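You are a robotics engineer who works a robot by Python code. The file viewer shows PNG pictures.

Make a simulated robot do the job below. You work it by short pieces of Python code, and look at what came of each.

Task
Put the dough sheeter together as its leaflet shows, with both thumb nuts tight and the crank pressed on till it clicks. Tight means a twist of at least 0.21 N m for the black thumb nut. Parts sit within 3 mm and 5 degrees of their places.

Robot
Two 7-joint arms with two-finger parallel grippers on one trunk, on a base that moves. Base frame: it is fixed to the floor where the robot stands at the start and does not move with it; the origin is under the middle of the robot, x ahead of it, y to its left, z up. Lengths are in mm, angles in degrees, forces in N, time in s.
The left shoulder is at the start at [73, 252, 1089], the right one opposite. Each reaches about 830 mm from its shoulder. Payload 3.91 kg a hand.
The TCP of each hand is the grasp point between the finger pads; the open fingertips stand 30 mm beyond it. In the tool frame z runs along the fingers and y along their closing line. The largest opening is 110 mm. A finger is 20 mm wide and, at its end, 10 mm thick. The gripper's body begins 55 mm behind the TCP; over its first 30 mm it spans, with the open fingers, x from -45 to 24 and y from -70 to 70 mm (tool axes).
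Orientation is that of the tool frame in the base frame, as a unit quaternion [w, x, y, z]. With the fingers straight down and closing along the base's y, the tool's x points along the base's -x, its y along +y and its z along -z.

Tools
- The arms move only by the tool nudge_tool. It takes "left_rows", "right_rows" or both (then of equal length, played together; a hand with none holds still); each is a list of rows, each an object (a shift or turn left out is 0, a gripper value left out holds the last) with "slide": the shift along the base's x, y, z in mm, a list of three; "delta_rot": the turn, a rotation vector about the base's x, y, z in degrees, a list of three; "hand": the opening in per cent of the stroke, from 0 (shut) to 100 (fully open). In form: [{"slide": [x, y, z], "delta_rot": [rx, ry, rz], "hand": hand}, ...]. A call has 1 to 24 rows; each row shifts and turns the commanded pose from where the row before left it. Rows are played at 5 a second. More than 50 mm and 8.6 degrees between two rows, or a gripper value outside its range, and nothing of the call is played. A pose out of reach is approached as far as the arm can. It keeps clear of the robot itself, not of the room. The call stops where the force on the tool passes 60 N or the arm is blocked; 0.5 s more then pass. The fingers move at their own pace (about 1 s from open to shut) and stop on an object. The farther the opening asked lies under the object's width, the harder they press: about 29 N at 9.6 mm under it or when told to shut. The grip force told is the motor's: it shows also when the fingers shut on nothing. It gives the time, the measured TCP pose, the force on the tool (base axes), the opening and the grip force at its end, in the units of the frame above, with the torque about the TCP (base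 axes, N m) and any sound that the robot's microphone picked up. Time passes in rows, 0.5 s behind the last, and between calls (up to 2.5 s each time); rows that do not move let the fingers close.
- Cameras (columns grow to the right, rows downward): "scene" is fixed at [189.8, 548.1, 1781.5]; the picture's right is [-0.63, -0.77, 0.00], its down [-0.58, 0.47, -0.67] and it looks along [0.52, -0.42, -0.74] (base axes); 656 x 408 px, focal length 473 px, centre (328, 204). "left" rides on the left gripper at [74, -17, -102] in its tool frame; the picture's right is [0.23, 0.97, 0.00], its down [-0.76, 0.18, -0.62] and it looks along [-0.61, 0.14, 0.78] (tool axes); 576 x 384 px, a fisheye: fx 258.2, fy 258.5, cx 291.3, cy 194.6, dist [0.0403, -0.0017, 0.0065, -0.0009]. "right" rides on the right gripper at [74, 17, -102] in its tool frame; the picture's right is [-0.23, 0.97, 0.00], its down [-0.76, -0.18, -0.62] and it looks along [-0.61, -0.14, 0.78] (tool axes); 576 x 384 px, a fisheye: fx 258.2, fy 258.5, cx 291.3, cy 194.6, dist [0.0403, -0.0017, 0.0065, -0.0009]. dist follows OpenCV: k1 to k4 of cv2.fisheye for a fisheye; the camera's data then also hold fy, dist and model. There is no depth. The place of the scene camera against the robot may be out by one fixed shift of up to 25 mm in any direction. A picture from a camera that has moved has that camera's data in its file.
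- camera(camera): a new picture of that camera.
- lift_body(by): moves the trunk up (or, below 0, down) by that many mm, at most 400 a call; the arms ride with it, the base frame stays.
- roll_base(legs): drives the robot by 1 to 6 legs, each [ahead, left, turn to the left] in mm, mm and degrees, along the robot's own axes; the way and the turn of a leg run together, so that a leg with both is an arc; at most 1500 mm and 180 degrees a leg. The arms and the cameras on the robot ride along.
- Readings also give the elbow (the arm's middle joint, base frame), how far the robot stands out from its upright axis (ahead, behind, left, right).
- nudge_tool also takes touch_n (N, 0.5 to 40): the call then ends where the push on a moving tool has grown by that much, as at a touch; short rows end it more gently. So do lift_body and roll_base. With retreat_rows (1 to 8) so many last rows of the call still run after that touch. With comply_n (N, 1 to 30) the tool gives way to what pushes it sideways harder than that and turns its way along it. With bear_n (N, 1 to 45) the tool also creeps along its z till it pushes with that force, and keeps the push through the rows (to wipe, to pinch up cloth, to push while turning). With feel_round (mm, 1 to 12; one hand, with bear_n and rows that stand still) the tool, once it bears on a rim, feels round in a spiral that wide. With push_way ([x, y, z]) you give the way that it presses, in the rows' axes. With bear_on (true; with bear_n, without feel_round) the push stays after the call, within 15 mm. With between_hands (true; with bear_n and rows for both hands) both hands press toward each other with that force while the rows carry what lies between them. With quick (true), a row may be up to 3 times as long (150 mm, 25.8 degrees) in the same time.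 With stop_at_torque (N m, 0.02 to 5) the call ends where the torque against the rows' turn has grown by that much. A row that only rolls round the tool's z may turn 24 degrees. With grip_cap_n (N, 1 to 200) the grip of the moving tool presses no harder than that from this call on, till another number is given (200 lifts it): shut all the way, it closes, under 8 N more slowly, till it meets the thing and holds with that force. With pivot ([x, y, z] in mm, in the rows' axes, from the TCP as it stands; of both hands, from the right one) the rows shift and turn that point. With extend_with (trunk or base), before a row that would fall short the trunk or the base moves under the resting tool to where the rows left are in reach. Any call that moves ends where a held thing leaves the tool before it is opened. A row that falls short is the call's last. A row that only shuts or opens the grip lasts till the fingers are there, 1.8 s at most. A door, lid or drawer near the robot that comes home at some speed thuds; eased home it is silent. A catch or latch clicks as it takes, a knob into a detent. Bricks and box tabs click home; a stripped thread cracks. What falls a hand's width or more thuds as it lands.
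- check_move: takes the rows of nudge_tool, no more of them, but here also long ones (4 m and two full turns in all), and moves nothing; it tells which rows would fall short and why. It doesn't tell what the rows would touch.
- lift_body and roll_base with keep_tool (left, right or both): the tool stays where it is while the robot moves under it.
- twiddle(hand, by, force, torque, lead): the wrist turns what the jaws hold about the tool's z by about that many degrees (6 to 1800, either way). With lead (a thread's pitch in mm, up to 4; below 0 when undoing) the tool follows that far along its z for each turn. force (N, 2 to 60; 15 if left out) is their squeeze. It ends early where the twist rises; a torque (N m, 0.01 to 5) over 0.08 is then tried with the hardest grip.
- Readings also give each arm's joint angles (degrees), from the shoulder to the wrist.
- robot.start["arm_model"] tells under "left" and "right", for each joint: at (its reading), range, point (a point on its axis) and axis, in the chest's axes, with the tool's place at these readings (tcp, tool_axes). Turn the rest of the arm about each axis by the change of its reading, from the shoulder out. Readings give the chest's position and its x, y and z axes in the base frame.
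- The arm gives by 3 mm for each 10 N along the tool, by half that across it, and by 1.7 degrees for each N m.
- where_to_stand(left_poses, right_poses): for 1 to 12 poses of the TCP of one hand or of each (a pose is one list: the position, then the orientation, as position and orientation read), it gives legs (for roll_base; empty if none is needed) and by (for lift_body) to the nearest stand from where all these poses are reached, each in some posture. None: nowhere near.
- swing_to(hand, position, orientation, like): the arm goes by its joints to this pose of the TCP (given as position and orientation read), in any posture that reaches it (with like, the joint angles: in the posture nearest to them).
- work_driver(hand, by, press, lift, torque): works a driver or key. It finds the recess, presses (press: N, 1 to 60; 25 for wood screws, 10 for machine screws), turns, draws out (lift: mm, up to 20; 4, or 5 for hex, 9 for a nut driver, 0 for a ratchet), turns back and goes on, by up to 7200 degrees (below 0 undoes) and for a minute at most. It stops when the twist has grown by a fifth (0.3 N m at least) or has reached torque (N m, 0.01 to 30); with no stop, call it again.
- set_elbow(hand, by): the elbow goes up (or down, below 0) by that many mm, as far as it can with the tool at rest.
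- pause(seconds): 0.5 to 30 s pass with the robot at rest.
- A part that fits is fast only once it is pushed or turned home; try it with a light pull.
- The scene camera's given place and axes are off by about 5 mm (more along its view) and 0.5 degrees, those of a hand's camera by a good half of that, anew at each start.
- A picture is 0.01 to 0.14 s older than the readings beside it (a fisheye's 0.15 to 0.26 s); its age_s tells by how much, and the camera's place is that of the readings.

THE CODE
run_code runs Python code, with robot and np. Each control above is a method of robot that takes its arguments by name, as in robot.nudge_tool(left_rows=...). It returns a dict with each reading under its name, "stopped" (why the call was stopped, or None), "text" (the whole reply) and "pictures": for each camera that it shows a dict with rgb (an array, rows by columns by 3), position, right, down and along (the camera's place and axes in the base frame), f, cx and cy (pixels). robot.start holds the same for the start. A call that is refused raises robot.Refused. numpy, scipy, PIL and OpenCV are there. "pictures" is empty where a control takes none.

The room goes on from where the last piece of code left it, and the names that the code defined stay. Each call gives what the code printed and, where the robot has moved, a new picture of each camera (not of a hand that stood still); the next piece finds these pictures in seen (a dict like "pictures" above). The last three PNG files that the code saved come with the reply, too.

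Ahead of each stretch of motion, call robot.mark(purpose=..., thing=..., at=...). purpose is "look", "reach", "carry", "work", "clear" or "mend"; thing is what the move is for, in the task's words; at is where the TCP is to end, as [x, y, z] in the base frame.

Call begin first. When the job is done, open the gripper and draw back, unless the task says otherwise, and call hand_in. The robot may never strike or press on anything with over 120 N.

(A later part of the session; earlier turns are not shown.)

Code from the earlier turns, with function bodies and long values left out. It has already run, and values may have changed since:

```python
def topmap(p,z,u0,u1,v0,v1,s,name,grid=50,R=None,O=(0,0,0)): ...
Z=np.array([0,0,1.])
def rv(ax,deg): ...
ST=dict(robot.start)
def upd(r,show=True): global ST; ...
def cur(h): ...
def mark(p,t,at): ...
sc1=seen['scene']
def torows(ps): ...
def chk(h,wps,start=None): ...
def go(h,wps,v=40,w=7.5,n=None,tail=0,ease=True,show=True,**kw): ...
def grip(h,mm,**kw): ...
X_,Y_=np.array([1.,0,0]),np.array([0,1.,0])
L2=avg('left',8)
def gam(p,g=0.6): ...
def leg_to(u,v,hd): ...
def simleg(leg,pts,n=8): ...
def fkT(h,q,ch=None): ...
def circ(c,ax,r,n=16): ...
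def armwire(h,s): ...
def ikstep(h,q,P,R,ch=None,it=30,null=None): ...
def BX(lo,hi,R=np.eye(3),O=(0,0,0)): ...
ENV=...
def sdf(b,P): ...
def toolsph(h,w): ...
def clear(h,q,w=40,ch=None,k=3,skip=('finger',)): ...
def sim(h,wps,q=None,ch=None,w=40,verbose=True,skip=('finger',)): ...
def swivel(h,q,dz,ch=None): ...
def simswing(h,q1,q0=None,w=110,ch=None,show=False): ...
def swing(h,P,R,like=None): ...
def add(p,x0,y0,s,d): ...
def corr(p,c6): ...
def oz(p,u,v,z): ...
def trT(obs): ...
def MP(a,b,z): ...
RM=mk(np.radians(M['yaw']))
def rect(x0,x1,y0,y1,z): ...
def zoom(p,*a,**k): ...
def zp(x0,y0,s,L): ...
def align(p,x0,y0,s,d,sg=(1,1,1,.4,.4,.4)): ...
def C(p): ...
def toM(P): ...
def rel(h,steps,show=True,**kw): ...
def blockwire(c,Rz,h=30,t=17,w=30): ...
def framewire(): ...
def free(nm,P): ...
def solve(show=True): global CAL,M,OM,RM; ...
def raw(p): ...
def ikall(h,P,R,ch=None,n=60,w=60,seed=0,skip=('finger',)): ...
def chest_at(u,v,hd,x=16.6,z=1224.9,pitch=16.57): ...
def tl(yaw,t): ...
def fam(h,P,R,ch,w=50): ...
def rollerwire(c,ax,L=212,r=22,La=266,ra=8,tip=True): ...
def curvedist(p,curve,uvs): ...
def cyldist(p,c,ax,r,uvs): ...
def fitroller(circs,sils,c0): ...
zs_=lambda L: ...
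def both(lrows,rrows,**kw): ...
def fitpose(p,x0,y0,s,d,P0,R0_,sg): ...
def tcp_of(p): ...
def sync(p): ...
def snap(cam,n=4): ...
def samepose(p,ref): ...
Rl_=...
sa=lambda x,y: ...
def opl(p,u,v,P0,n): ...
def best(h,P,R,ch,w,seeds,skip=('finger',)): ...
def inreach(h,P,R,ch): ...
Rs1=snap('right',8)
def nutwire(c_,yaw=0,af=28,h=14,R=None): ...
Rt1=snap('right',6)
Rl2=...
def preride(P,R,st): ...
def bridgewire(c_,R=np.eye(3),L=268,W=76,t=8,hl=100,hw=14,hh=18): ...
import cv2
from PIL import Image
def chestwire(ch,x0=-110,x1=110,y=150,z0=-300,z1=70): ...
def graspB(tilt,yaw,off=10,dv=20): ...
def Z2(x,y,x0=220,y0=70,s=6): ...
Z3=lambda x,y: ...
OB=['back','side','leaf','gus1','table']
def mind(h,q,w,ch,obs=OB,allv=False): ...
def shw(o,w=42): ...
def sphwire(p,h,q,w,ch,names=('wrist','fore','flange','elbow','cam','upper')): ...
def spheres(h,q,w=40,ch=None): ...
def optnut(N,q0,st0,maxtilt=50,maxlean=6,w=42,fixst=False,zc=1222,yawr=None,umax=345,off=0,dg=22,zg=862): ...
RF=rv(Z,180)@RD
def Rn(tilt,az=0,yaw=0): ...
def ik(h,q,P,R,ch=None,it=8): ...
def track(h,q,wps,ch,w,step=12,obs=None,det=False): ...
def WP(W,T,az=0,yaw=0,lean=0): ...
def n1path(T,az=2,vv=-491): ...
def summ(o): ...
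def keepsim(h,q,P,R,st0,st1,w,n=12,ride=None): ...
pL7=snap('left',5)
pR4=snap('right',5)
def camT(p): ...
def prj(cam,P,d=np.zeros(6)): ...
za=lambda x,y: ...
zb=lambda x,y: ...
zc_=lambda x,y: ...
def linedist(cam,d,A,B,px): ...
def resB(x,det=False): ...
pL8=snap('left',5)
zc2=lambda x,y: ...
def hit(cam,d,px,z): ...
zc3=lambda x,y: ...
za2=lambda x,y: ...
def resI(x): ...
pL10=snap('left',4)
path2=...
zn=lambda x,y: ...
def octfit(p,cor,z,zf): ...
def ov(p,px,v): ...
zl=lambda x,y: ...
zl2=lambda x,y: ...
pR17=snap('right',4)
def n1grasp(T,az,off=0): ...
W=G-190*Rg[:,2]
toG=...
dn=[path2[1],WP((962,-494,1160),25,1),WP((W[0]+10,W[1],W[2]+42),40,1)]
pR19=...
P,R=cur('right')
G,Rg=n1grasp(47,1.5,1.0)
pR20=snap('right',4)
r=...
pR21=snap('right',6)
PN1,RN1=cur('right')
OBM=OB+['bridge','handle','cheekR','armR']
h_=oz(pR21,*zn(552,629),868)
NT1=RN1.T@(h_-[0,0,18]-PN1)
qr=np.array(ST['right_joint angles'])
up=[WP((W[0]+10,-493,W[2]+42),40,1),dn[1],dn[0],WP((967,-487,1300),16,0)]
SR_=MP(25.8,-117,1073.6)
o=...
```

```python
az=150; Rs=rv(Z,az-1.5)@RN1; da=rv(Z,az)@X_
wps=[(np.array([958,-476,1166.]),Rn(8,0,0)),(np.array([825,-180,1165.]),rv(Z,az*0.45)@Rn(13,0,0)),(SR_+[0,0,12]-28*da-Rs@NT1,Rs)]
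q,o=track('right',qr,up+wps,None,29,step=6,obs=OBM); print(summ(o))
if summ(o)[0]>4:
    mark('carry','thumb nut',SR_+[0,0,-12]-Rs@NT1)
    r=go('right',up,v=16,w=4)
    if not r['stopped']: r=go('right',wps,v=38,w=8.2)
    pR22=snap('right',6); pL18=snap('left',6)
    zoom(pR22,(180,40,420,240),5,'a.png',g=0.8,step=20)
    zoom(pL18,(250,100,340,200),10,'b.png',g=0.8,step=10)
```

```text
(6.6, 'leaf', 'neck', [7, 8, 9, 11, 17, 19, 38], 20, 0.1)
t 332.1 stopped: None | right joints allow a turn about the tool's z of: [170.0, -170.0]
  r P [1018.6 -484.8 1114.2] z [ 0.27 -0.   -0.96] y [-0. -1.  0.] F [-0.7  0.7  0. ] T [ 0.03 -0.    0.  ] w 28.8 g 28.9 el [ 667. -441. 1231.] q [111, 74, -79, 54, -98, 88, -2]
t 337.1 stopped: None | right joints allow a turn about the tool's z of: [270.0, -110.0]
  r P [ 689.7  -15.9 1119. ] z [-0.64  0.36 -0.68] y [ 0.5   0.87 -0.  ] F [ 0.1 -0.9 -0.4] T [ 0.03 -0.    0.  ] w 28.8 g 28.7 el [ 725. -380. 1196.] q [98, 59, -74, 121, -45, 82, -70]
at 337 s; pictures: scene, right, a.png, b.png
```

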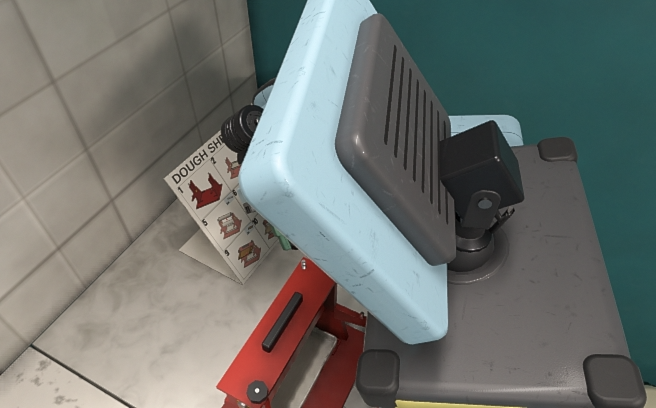

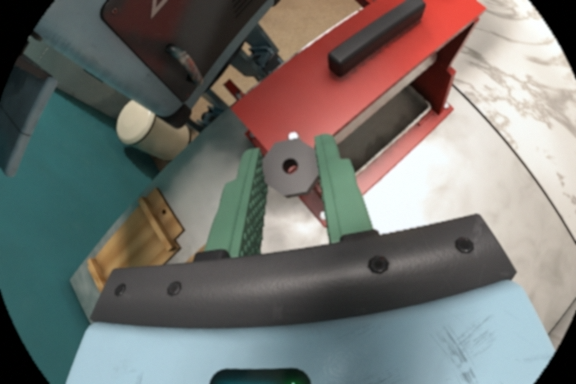

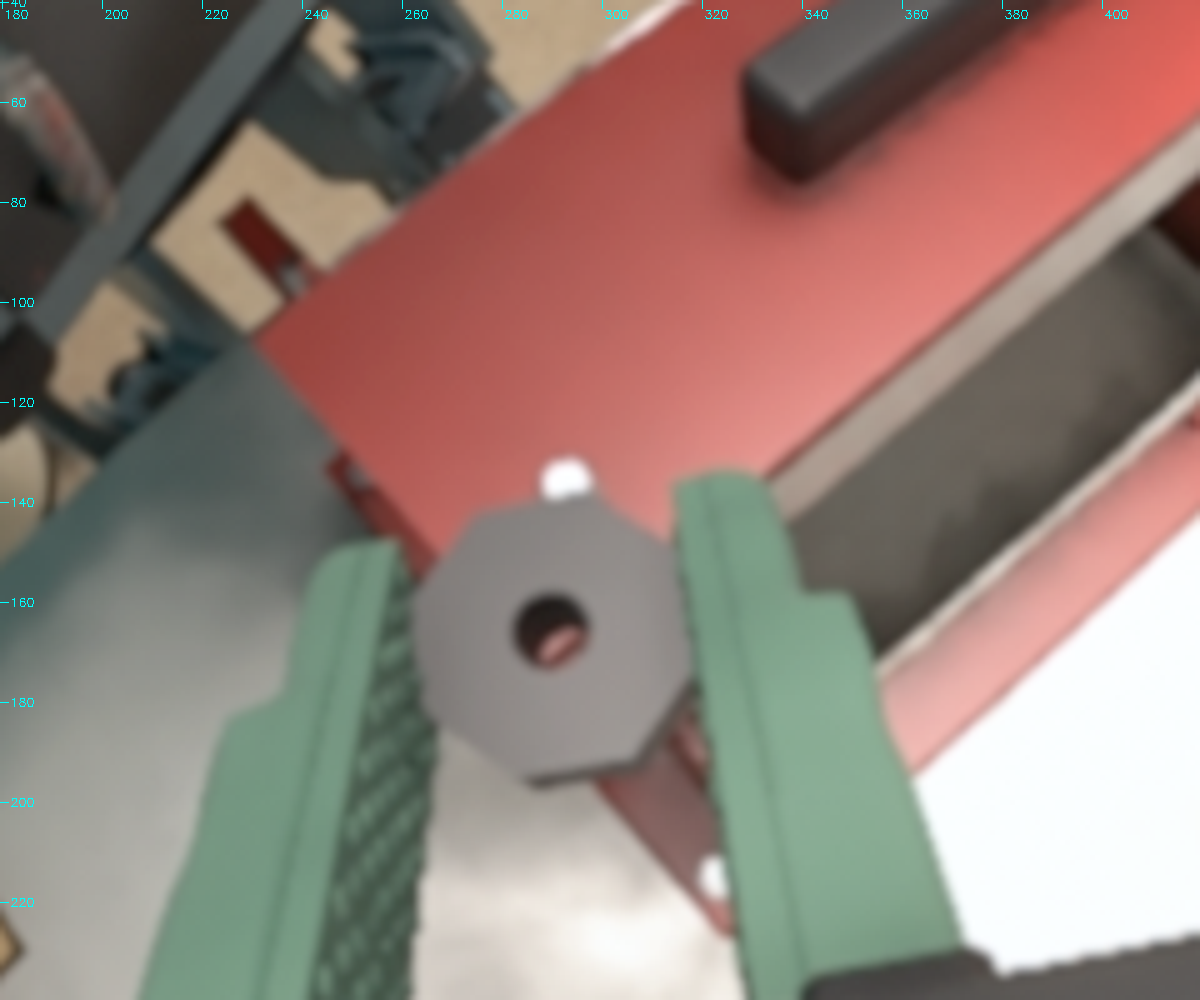

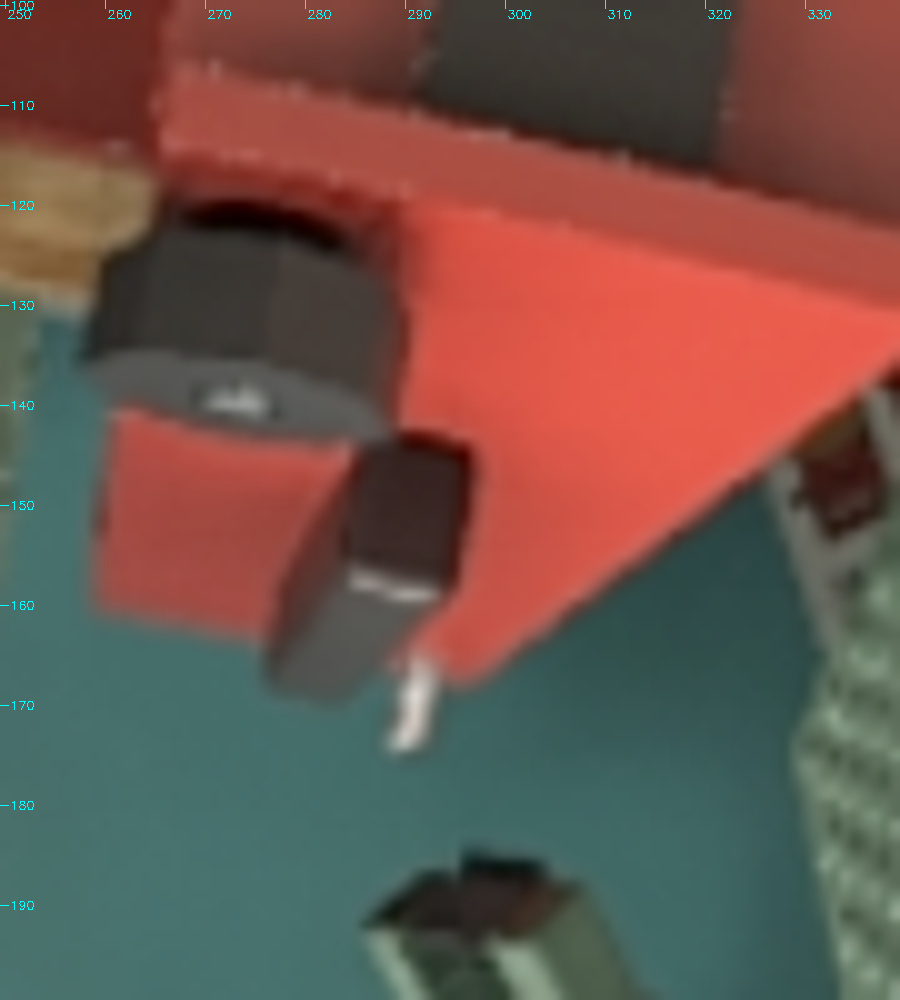

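```python
P,R=cur('right'); nb=P+R@NT1
ht=oz(pR22,*zn(552,631),nb[2]+18); print('nut',nb.round(1),ht.round(1))
zl3=lambda x,y:np.array(zp(250,100,10,[(x,y)])[0])
a1=ov(pL18,zl3(404,748),5); a2=ov(pL18,zl3(505,859),-9); print('left cam',a1.round(1),a2.round(1),(a1-a2).round(1))
for dz in (10,12,14,16):
    s=oz(pR22,*zn(566,483),nb[2]-dz); print(dz,(s-ht).round(1))
gap=a2[2]-a1[2]
s=oz(pR22,*zn(566,483),nb[2]-gap); d=s-ht
P1=nb+[d[0],d[1],-gap+3.5]-Rs@NT1
mark('carry','thumb nut',P1-[0,0,15])
r=go('right',[(P1+[0,0,2],Rs),(P1,Rs)],v=9)
pR23=snap('right',6); pL19=snap('left',6)
zoom(pR23,(255,130,325,200),12,'a.png',g=0.7,step=10)
zoom(pL19,(265,150,315,200),16,'b.png',g=0.8,step=10)
```

```text
nut [ 677.   -11.4 1088.2] [ 677.3  -11.7 1106.2]
left cam [ 650.8    5.  1072.4] [ 676.    -9.  1087.9] [-25.2  14.  -15.6]
10 [-23.7  15.2 -28. ]
12 [-24.6  15.4 -30. ]
14 [-25.4  15.7 -32. ]
16 [-26.2  15.9 -34. ]
t 338.6 stopped: None | right joints allow a turn about the tool's z of: [270.0, -130.0]
  r P [ 664.5   -2.  1106.4] z [-0.63  0.36 -0.69] y [0.5  0.87 0.  ] F [ 0.3 -0.7 -0.2] T [-0.01  0.01  0.  ] w 28.8 g 28.5 el [ 734. -372. 1197.] q [99, 58, -77, 126, -48, 77, -66]
at 339 s; pictures: scene, right, a.png, b.png
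```

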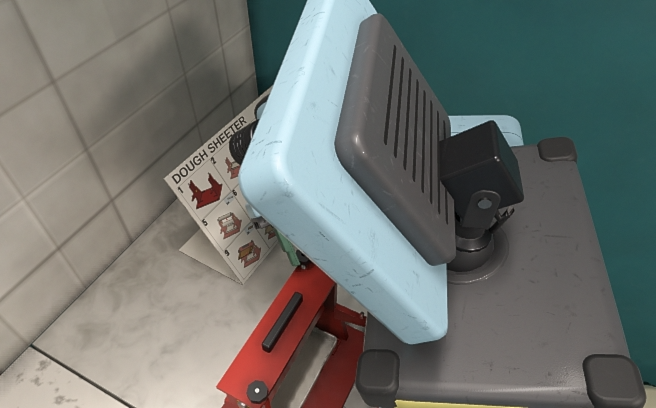

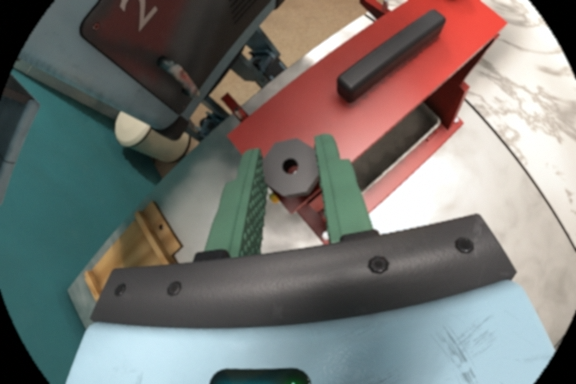

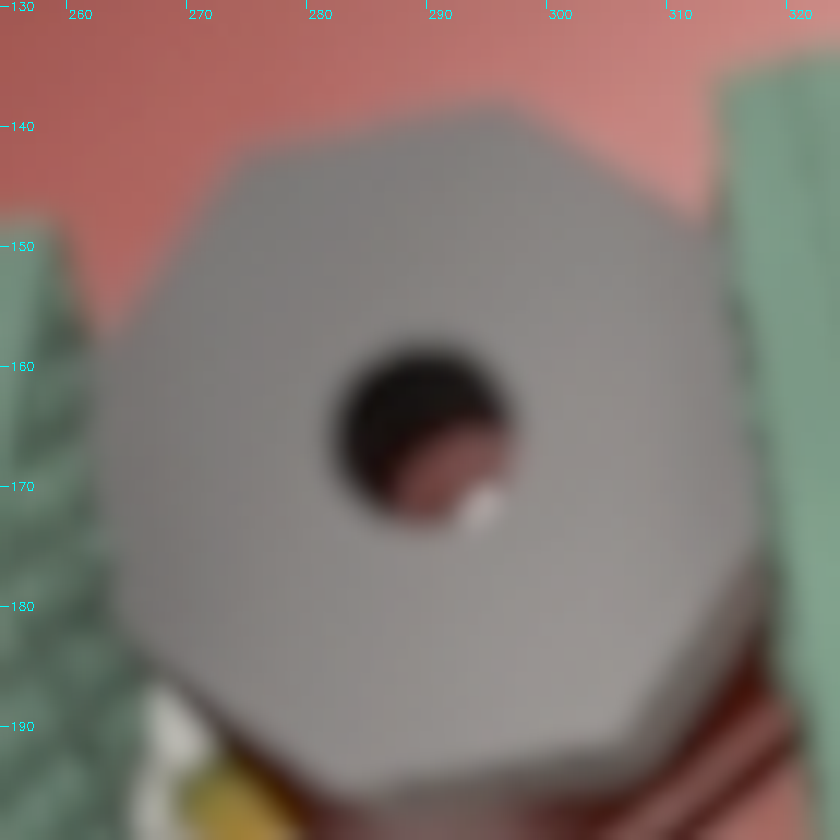

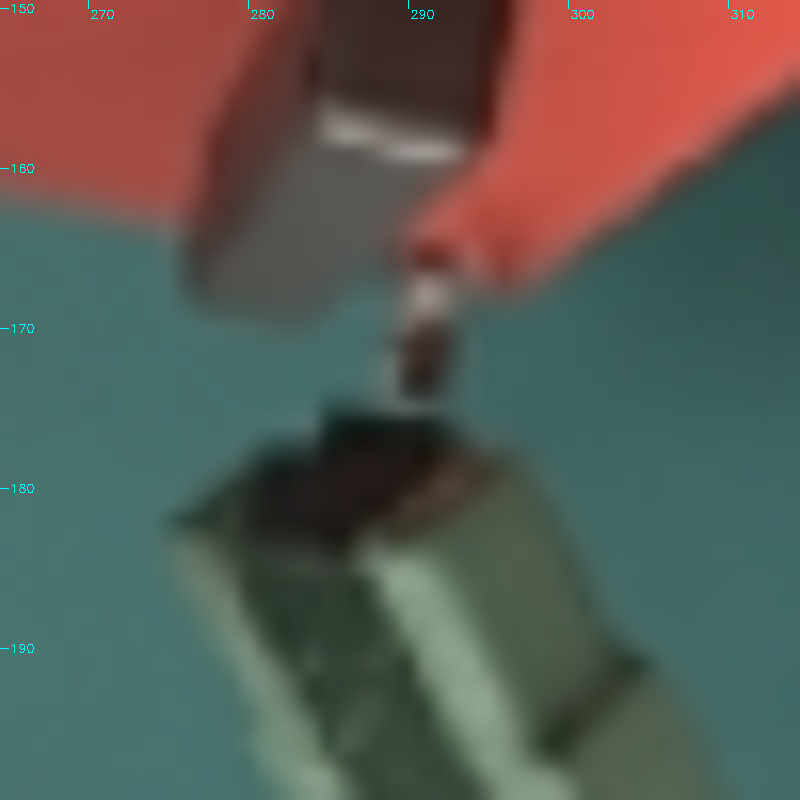

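```python
P,R=cur('right'); nb=P+R@NT1
z4=lambda x,y:np.array(zp(255,130,12,[(x,y)])[0])
print((oz(pR23,*z4(515,547),nb[2]-3)-oz(pR23,*z4(424,432),nb[2]+18)).round(1),(oz(pR23,*z4(478,510),nb[2])-oz(pR23,*z4(424,432),nb[2]+18)).round(1))
mark('carry','thumb nut',P+[2,0,-15])
r=rel('right',[(2.0,0.1,-0.5),(0,0,-1.5),(0,0,-2),(0,0,-2.5),(0,0,-2.5),(0,0,-2.5)]+[(0,0,-1.2)]*7,touch_n=4)
pR24=snap('right',6); pL20=snap('left',6)
zoom(pR24,(255,130,325,200),12,'a.png',g=0.7,step=10)
zoom(pL20,(265,150,315,200),16,'b.png',g=0.8,step=10)
```

```text
[  1.6   0.2 -21. ] [ -0.4  -0.1 -18. ]
t 341.3 stopped: stopped in row 11 (right hand): the force on the tool changed by as much as was asked; the commanded pose now lies on the row's line, as far along as the tool got | right joints allow a turn about the tool's z of: [270.0, -110.0] / stopped in row 11 (right hand): the force on the tool changed by as much as was asked; the commanded pose now lies on the row's line, as far along as the tool got
  r P [ 666.9   -1.8 1091.4] z [-0.63  0.36 -0.69] y [0.5  0.87 0.  ] F [-0.3 -0.1  0.4] T [-0.   -0.01  0.01] w 28.8 g 29.0 el [ 732. -372. 1190.] q [97, 58, -78, 126, -49, 76, -68]
at 341 s; pictures: scene, right, a.png, b.png
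```

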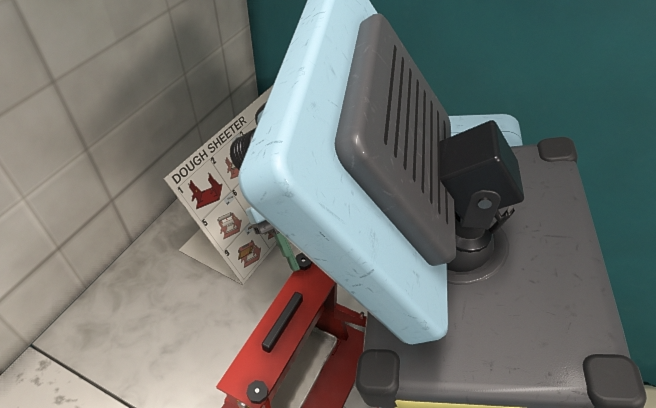

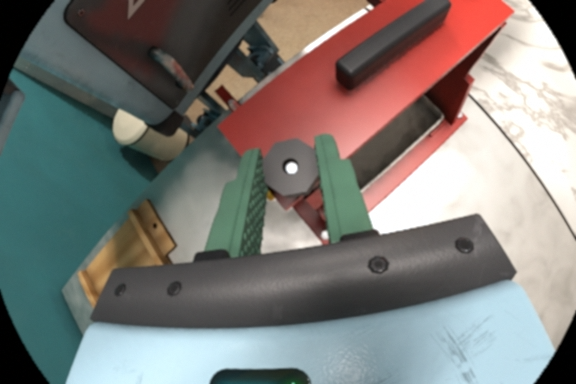

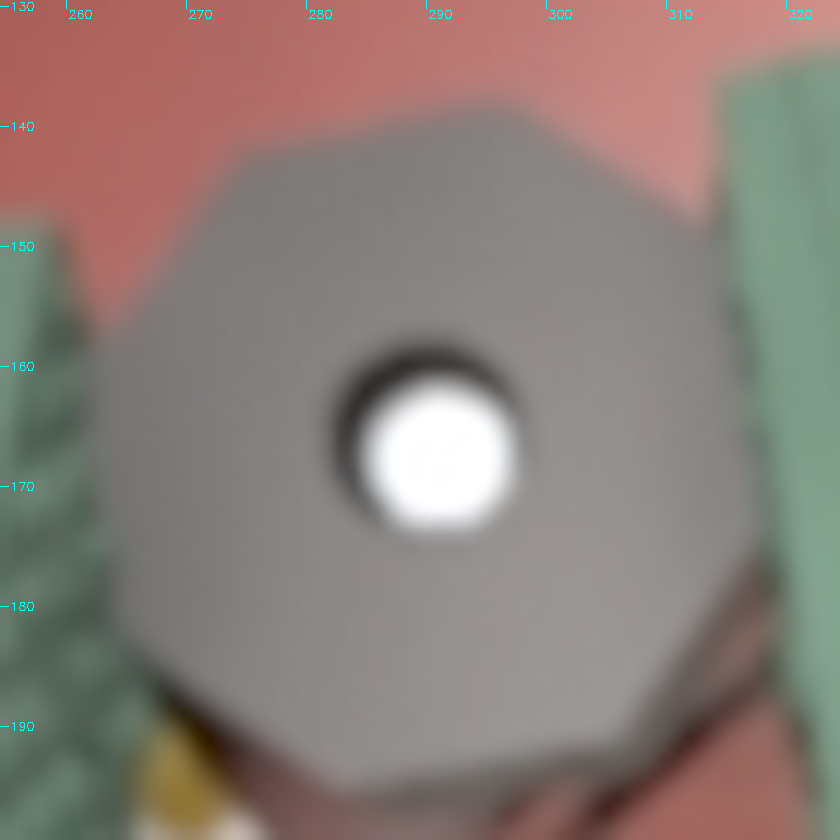

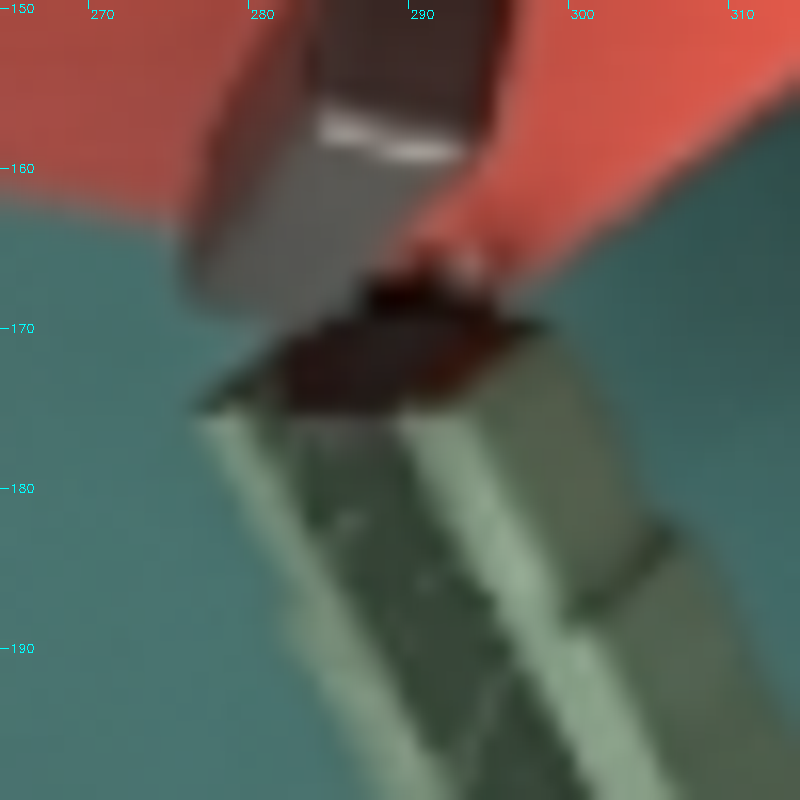

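```python
P,R=cur('right'); nb=P+R@NT1
Rv_=rv(Z,az)@RF; c0=nb+[0,0,13]
mid=(c0+[0,0,2]-Rn(23,az)[:,2]*21,Rn(23,az))
mark('work','thumb nut',nb+[0,0,30])
r=grip('right',42)
r=go('right',[mid,(nb+[0,0,35.5],Rv_)],v=10,w=7)
pR25=snap('right',6)
zoom(pR25,(220,90,380,230),6,'a.png',g=0.7,step=20); zoom(pR17,(220,90,380,230),6,'b.png',g=0.7,step=20)
```

```text
t 341.9 stopped: None | right joints allow a turn about the tool's z of: [270.0, -110.0]
  r P [ 667.1   -0.9 1091.6] z [-0.63  0.36 -0.69] y [0.5  0.87 0.  ] F [ 0.3 -0.7 -0.3] T [-0.01 -0.01  0.02] w 41.9 g 0.0 el [ 730. -373. 1189.] q [97, 58, -78, 126, -49, 76, -68]
t 343.8 stopped: None | right joints allow a turn about the tool's z of: [210.0, -140.0]
  r P [ 654.5    3.5 1095.1] z [ 0.  0. -1.] y [0.5  0.86 0.  ] F [-0.  -0.8  0.7] T [0.02 0.02 0.  ] w 41.9 g 0.1 el [ 773. -279. 1272.] q [117, 40, -85, 140, -76, 91, -32]
at 344 s; pictures: scene, right, a.png, b.png
```

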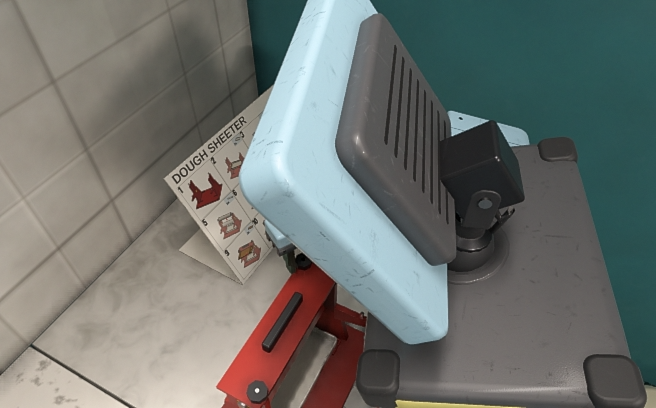

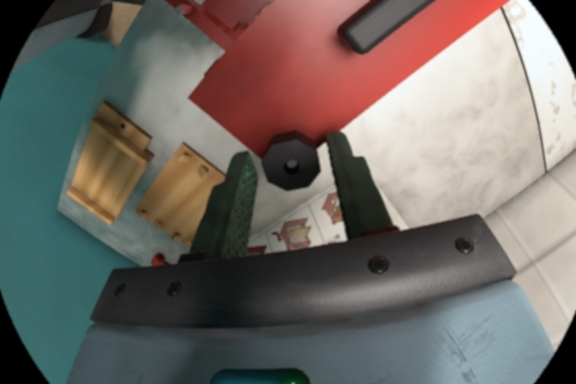

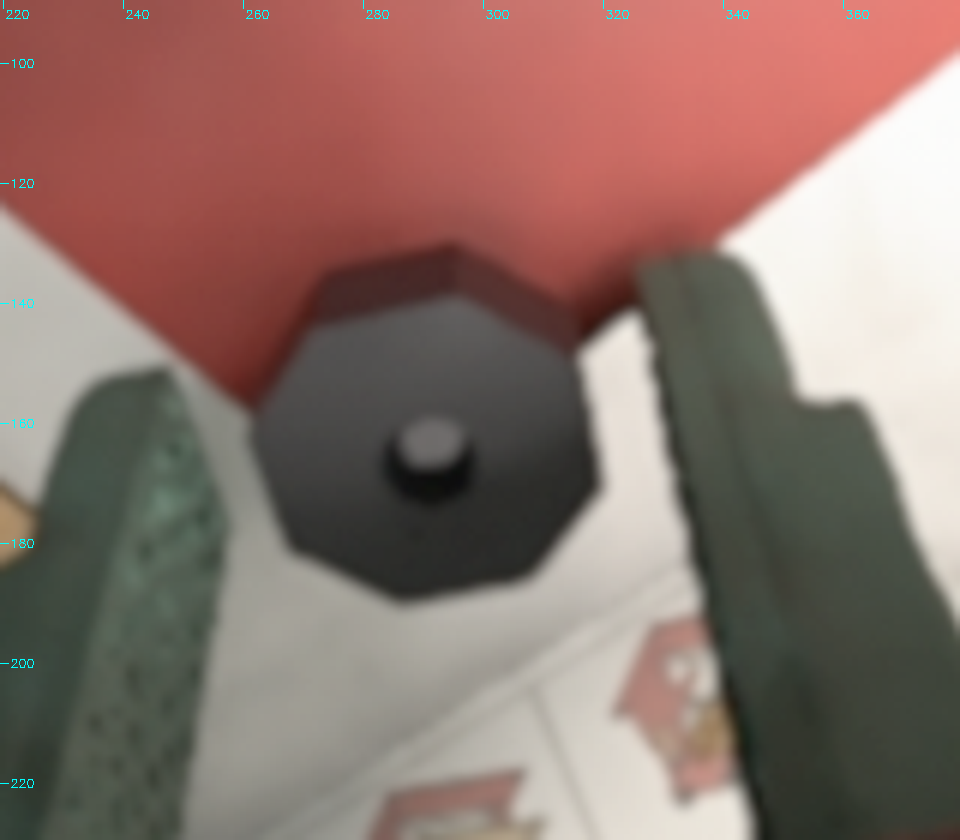

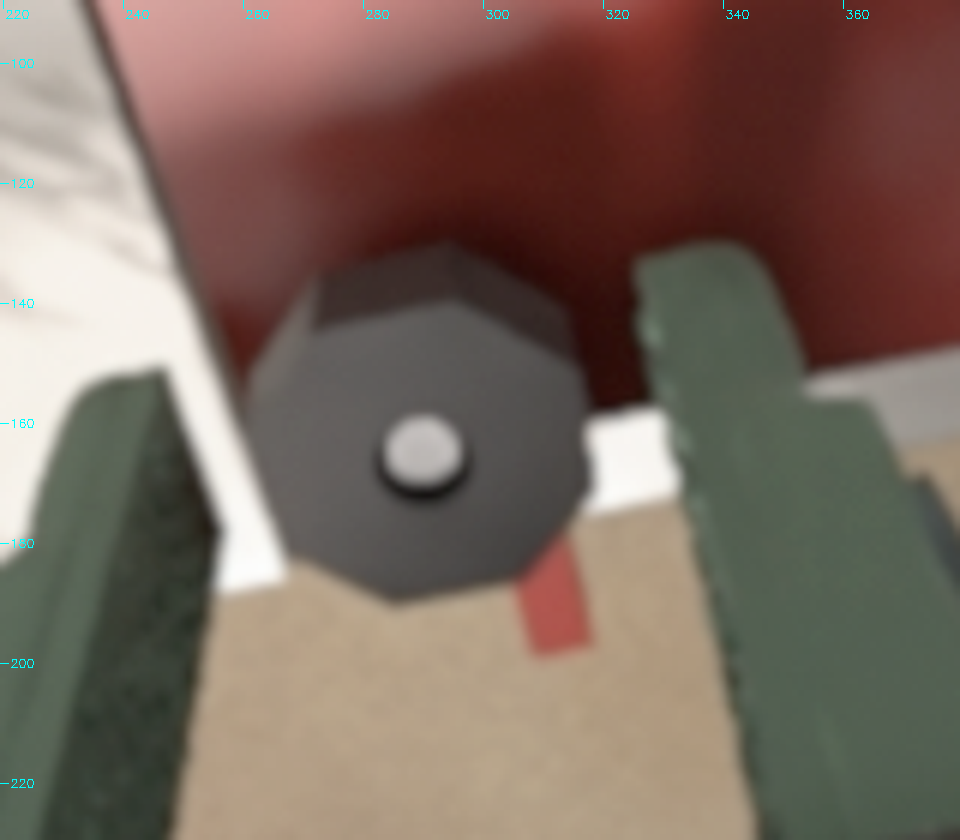

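```python
mark('work','thumb nut',cur('right')[0]+[0,0,-5])
r=robot.twiddle(hand='right',by=1800,force=15,torque=0.3,lead=1.3); upd(r)
print([l for l in r['text'].split('\n') if not l.startswith(('left_','right_','chest'))])
pL21=snap('left',5); pR26=snap('right',5)
zoom(pL21,(265,150,315,200),14,'a.png',g=0.7,step=10);zoom(pR26,(220,90,380,230),6,'b.png',g=0.7,step=20)
```

```text
t 408.1 stopped: the twist at the wrist rose to the torque asked for | fingers rolled: 1454.0 / strokes: 11 / stopped: the twist at the wrist rose to the torque asked for
  l P [ 608.   359.5 1123.3] z [ 0.   -0.76 -0.65] y [ 1.    0.01 -0.  ] F [ 0.  -0.7  0.4] T [ 0.01 -0.   -0.02] w 47.7 g 0.0 el [ 330.  629. 1191.] q [88, 71, -63, 120, 132, -76, -61]
  r P [ 654.6    6.1 1091.5] z [-0.  0. -1.] y [ 0.8   0.61 -0.  ] F [ 1.3  0.1 -0.3] T [ 0.    0.01 -0.01] w 45.2 g 0.1 el [ 780. -245. 1147.] q [90, 33, -59, 140, -82, 115, -4]
['t: 408.1', 'trunk travel left (down, up): [-473.0, 41.0]', 'robot x, y, heading: [301.6, 178.2, 41.9]', 'stands out: [450.0, 280.0, 631.0, 487.0]', 'fingers rolled: 1454.0', 'strokes: 11', 'stopped: the twist at the wrist rose to the torque asked for']
at 408 s; pictures: scene, right, a.png, b.png
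```

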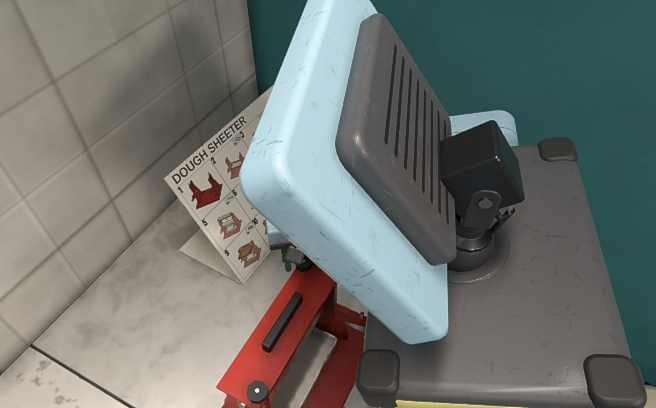

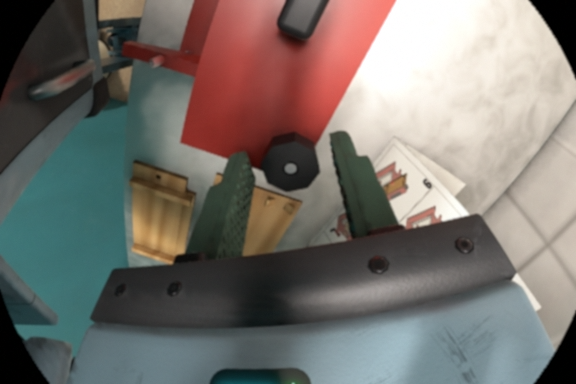

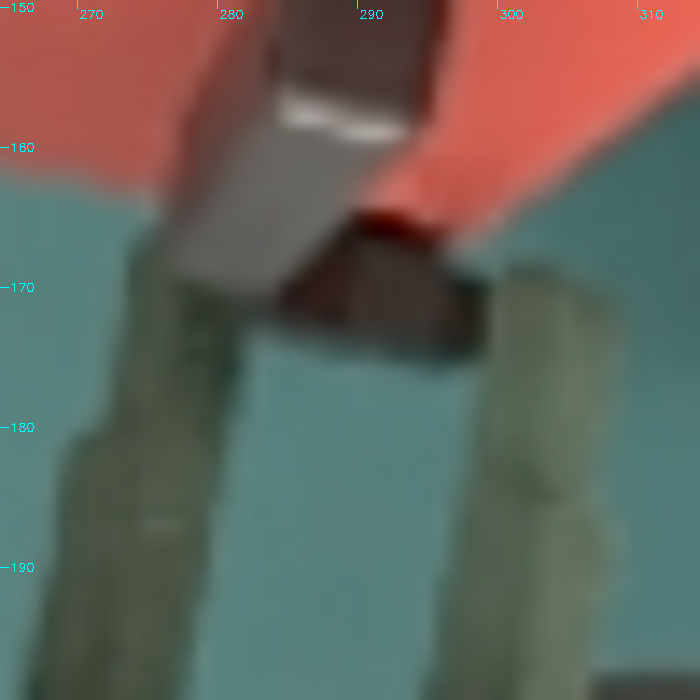

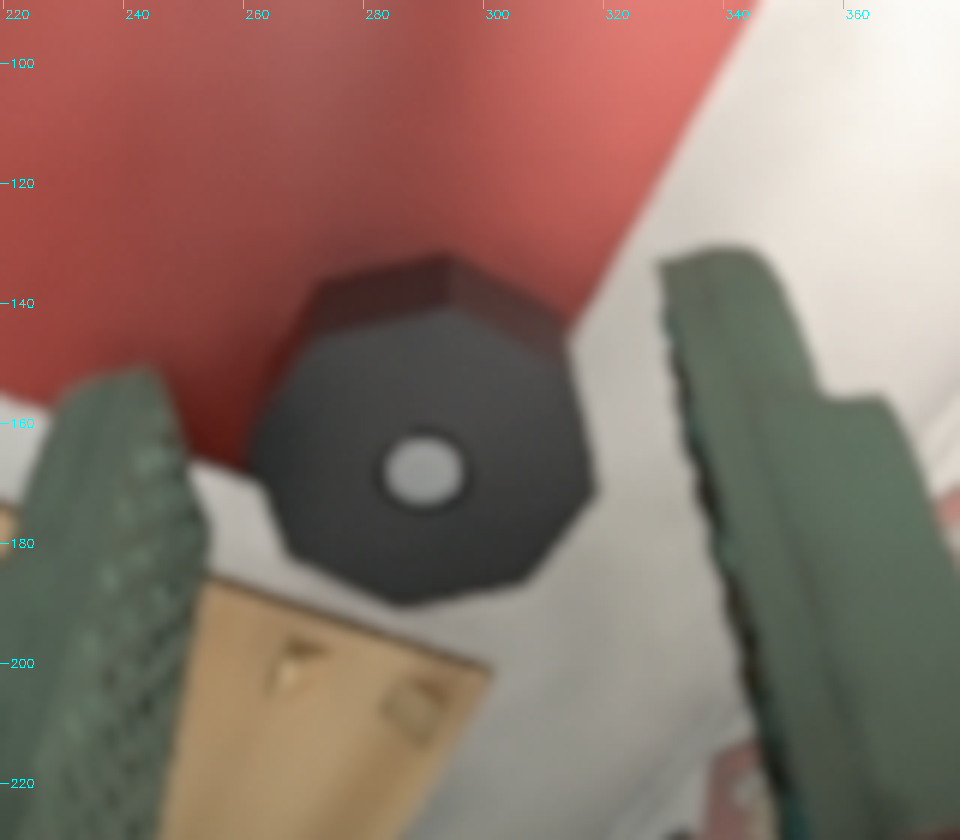

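```python
zoom(Rl_,(0,0,576,384),2,'a.png',g=0.9,step=50)
im=np.asarray(L2['rgb']).astype(np.uint8)[::-1,::-1]
Image.fromarray(im[170:384,90:440]).resize((1400,856),Image.BICUBIC).save('b.png')
topmap(C(Rl_),859,440,620,-500,-180,4,'c.png',grid=20)
```

```text
at 408 s; pictures: a.png, b.png, c.png
```

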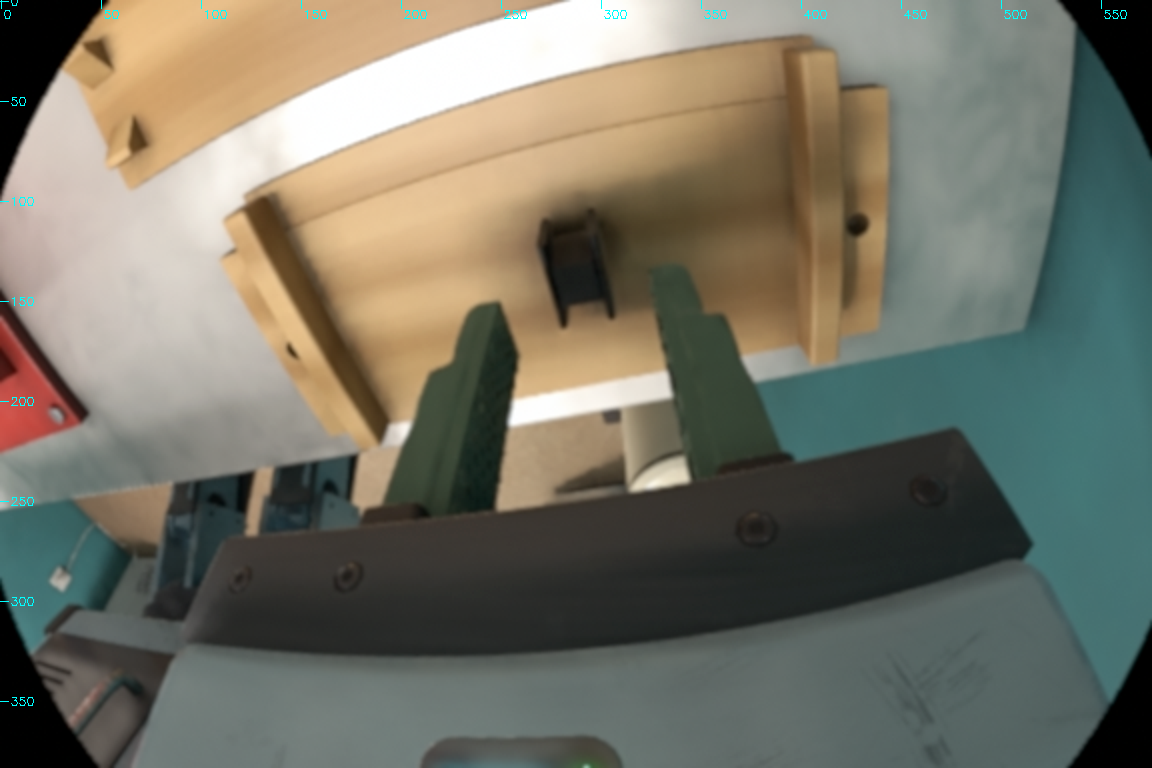

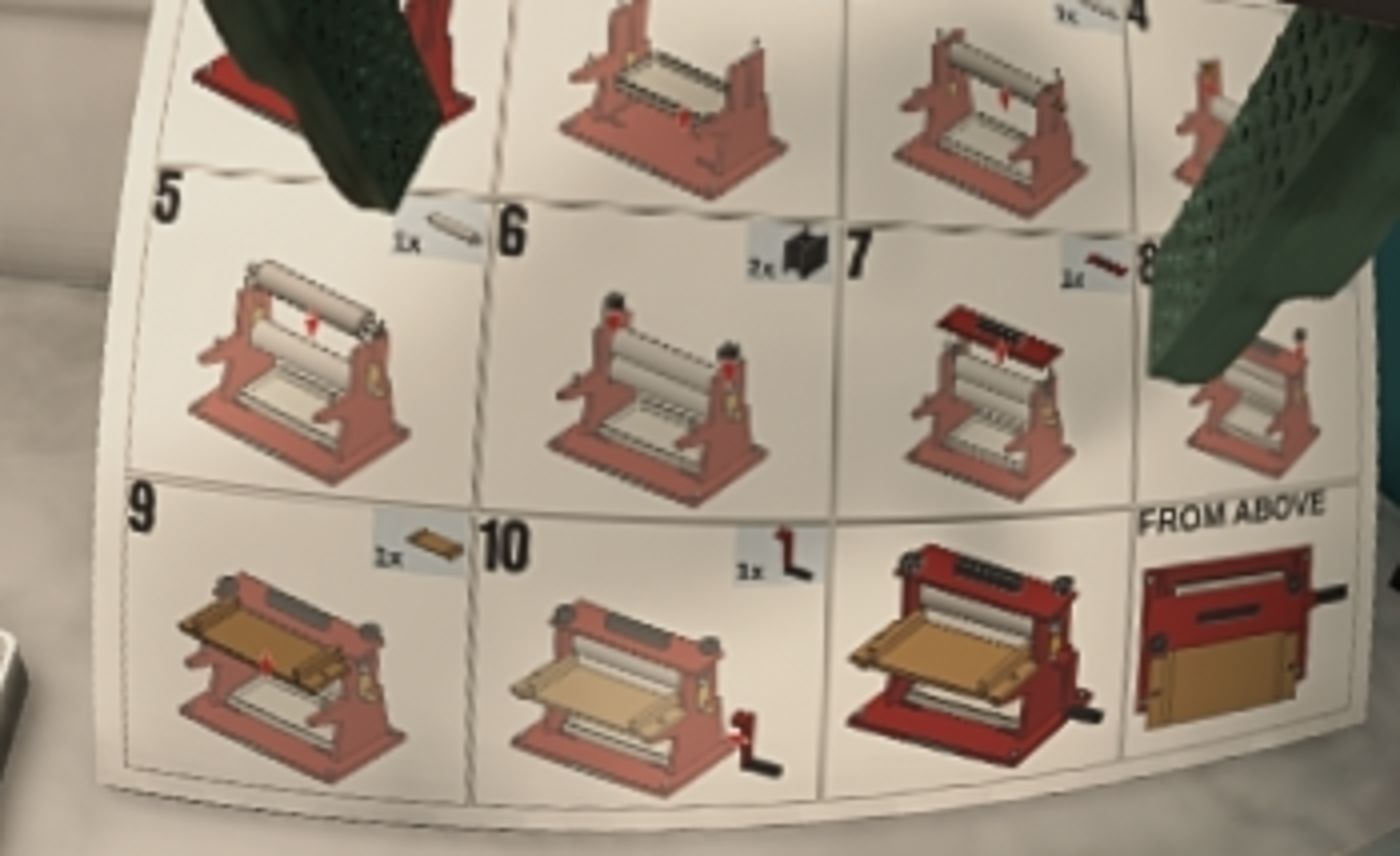

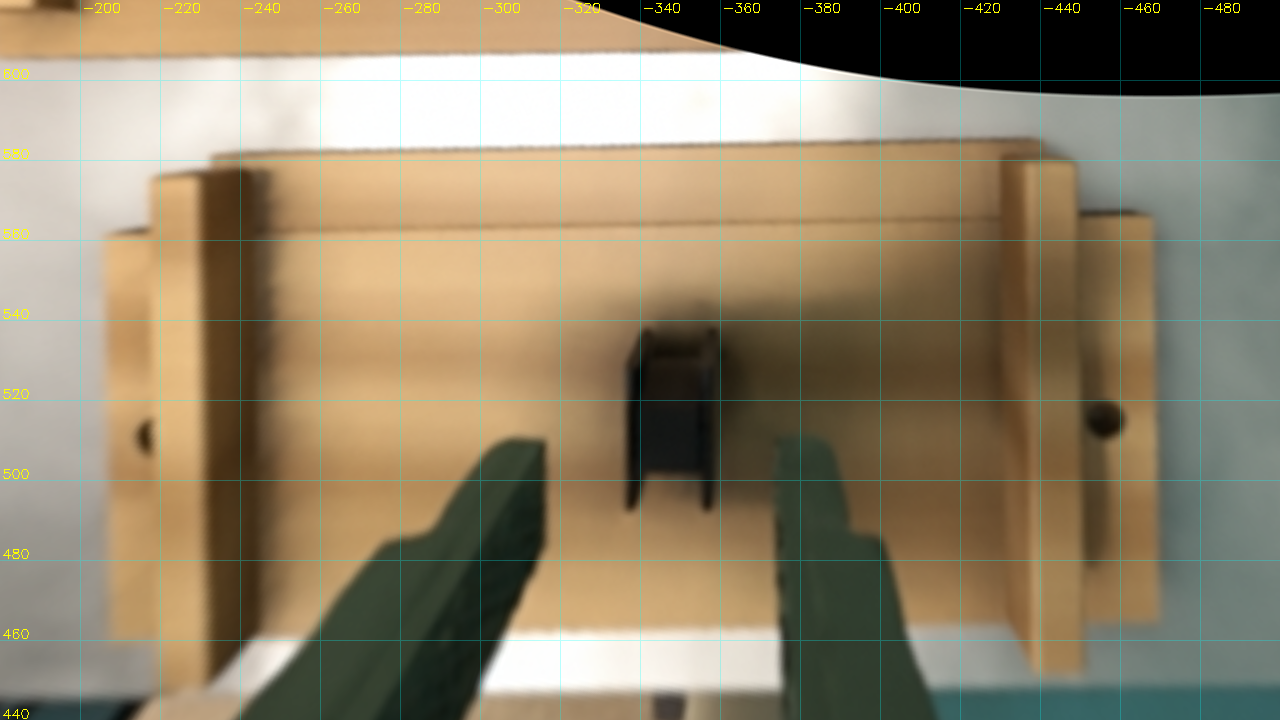

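```python
def toRob(P,st=(347.6,43.8,18.5)): return (rv(Z,-st[2])@(P-np.array([st[0],st[1],0]))).round()
for nm,obs in [('screw',[(pL7,126.5,45.5),(pL8,163,46.5),(pL10,199,84)]),('handle lo',[(pL7,125,51),(pL8,166,52),(pR22,199,80)]),('handle hi',[(pL7,119,98),(pL8,160,105),(pR22,176,51)]),('bumper',[(pL7,144,37),(pL8,178,37),(pR22,192,111)])]:
    X=trT(obs); print(nm,X,toRob(X[0]))
zoom(pR4,(180,145,240,200),16,'a.png',g=0.7,step=10)
zoom(Rt1,(10,60,260,220),5,'b.png',g=0.6,step=20)
tl_=[]
for p,box in [(pR4,(470,0,530,60)),(Rl2,(460,0,540,80)),(sc1,(335,135,395,195)),(Rs1,(90,0,190,100))]:
    im=np.asarray(p['rgb']).astype(float)[box[1]:box[3],box[0]:box[2]]
    im=(255*(im/255)**0.55).astype(np.uint8); tl_.append(cv2.resize(im,(480,480),interpolation=cv2.INTER_CUBIC))
Image.fromarray(np.vstack([np.hstack(tl_[:2]),np.hstack(tl_[2:])])).save('c.png')
```

```text
screw (array([430.2, -46.9, 929.8]), [1.2, 3.1, 4.0]) [  50. -112.  930.]
handle lo (array([444.6, -26.3, 954. ]), [2.5, 2.9, 5.4]) [ 70. -97. 954.]
handle hi (array([ 463.1,  -23.3, 1033.8]), [4.1, 3.9, 7.4]) [  88. -100. 1034.]
bumper (array([436.7, -69.9, 900.8]), [6.6, 1.7, 6.3]) [  48. -136.  901.]
at 408 s; pictures: a.png, b.png, c.png
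```

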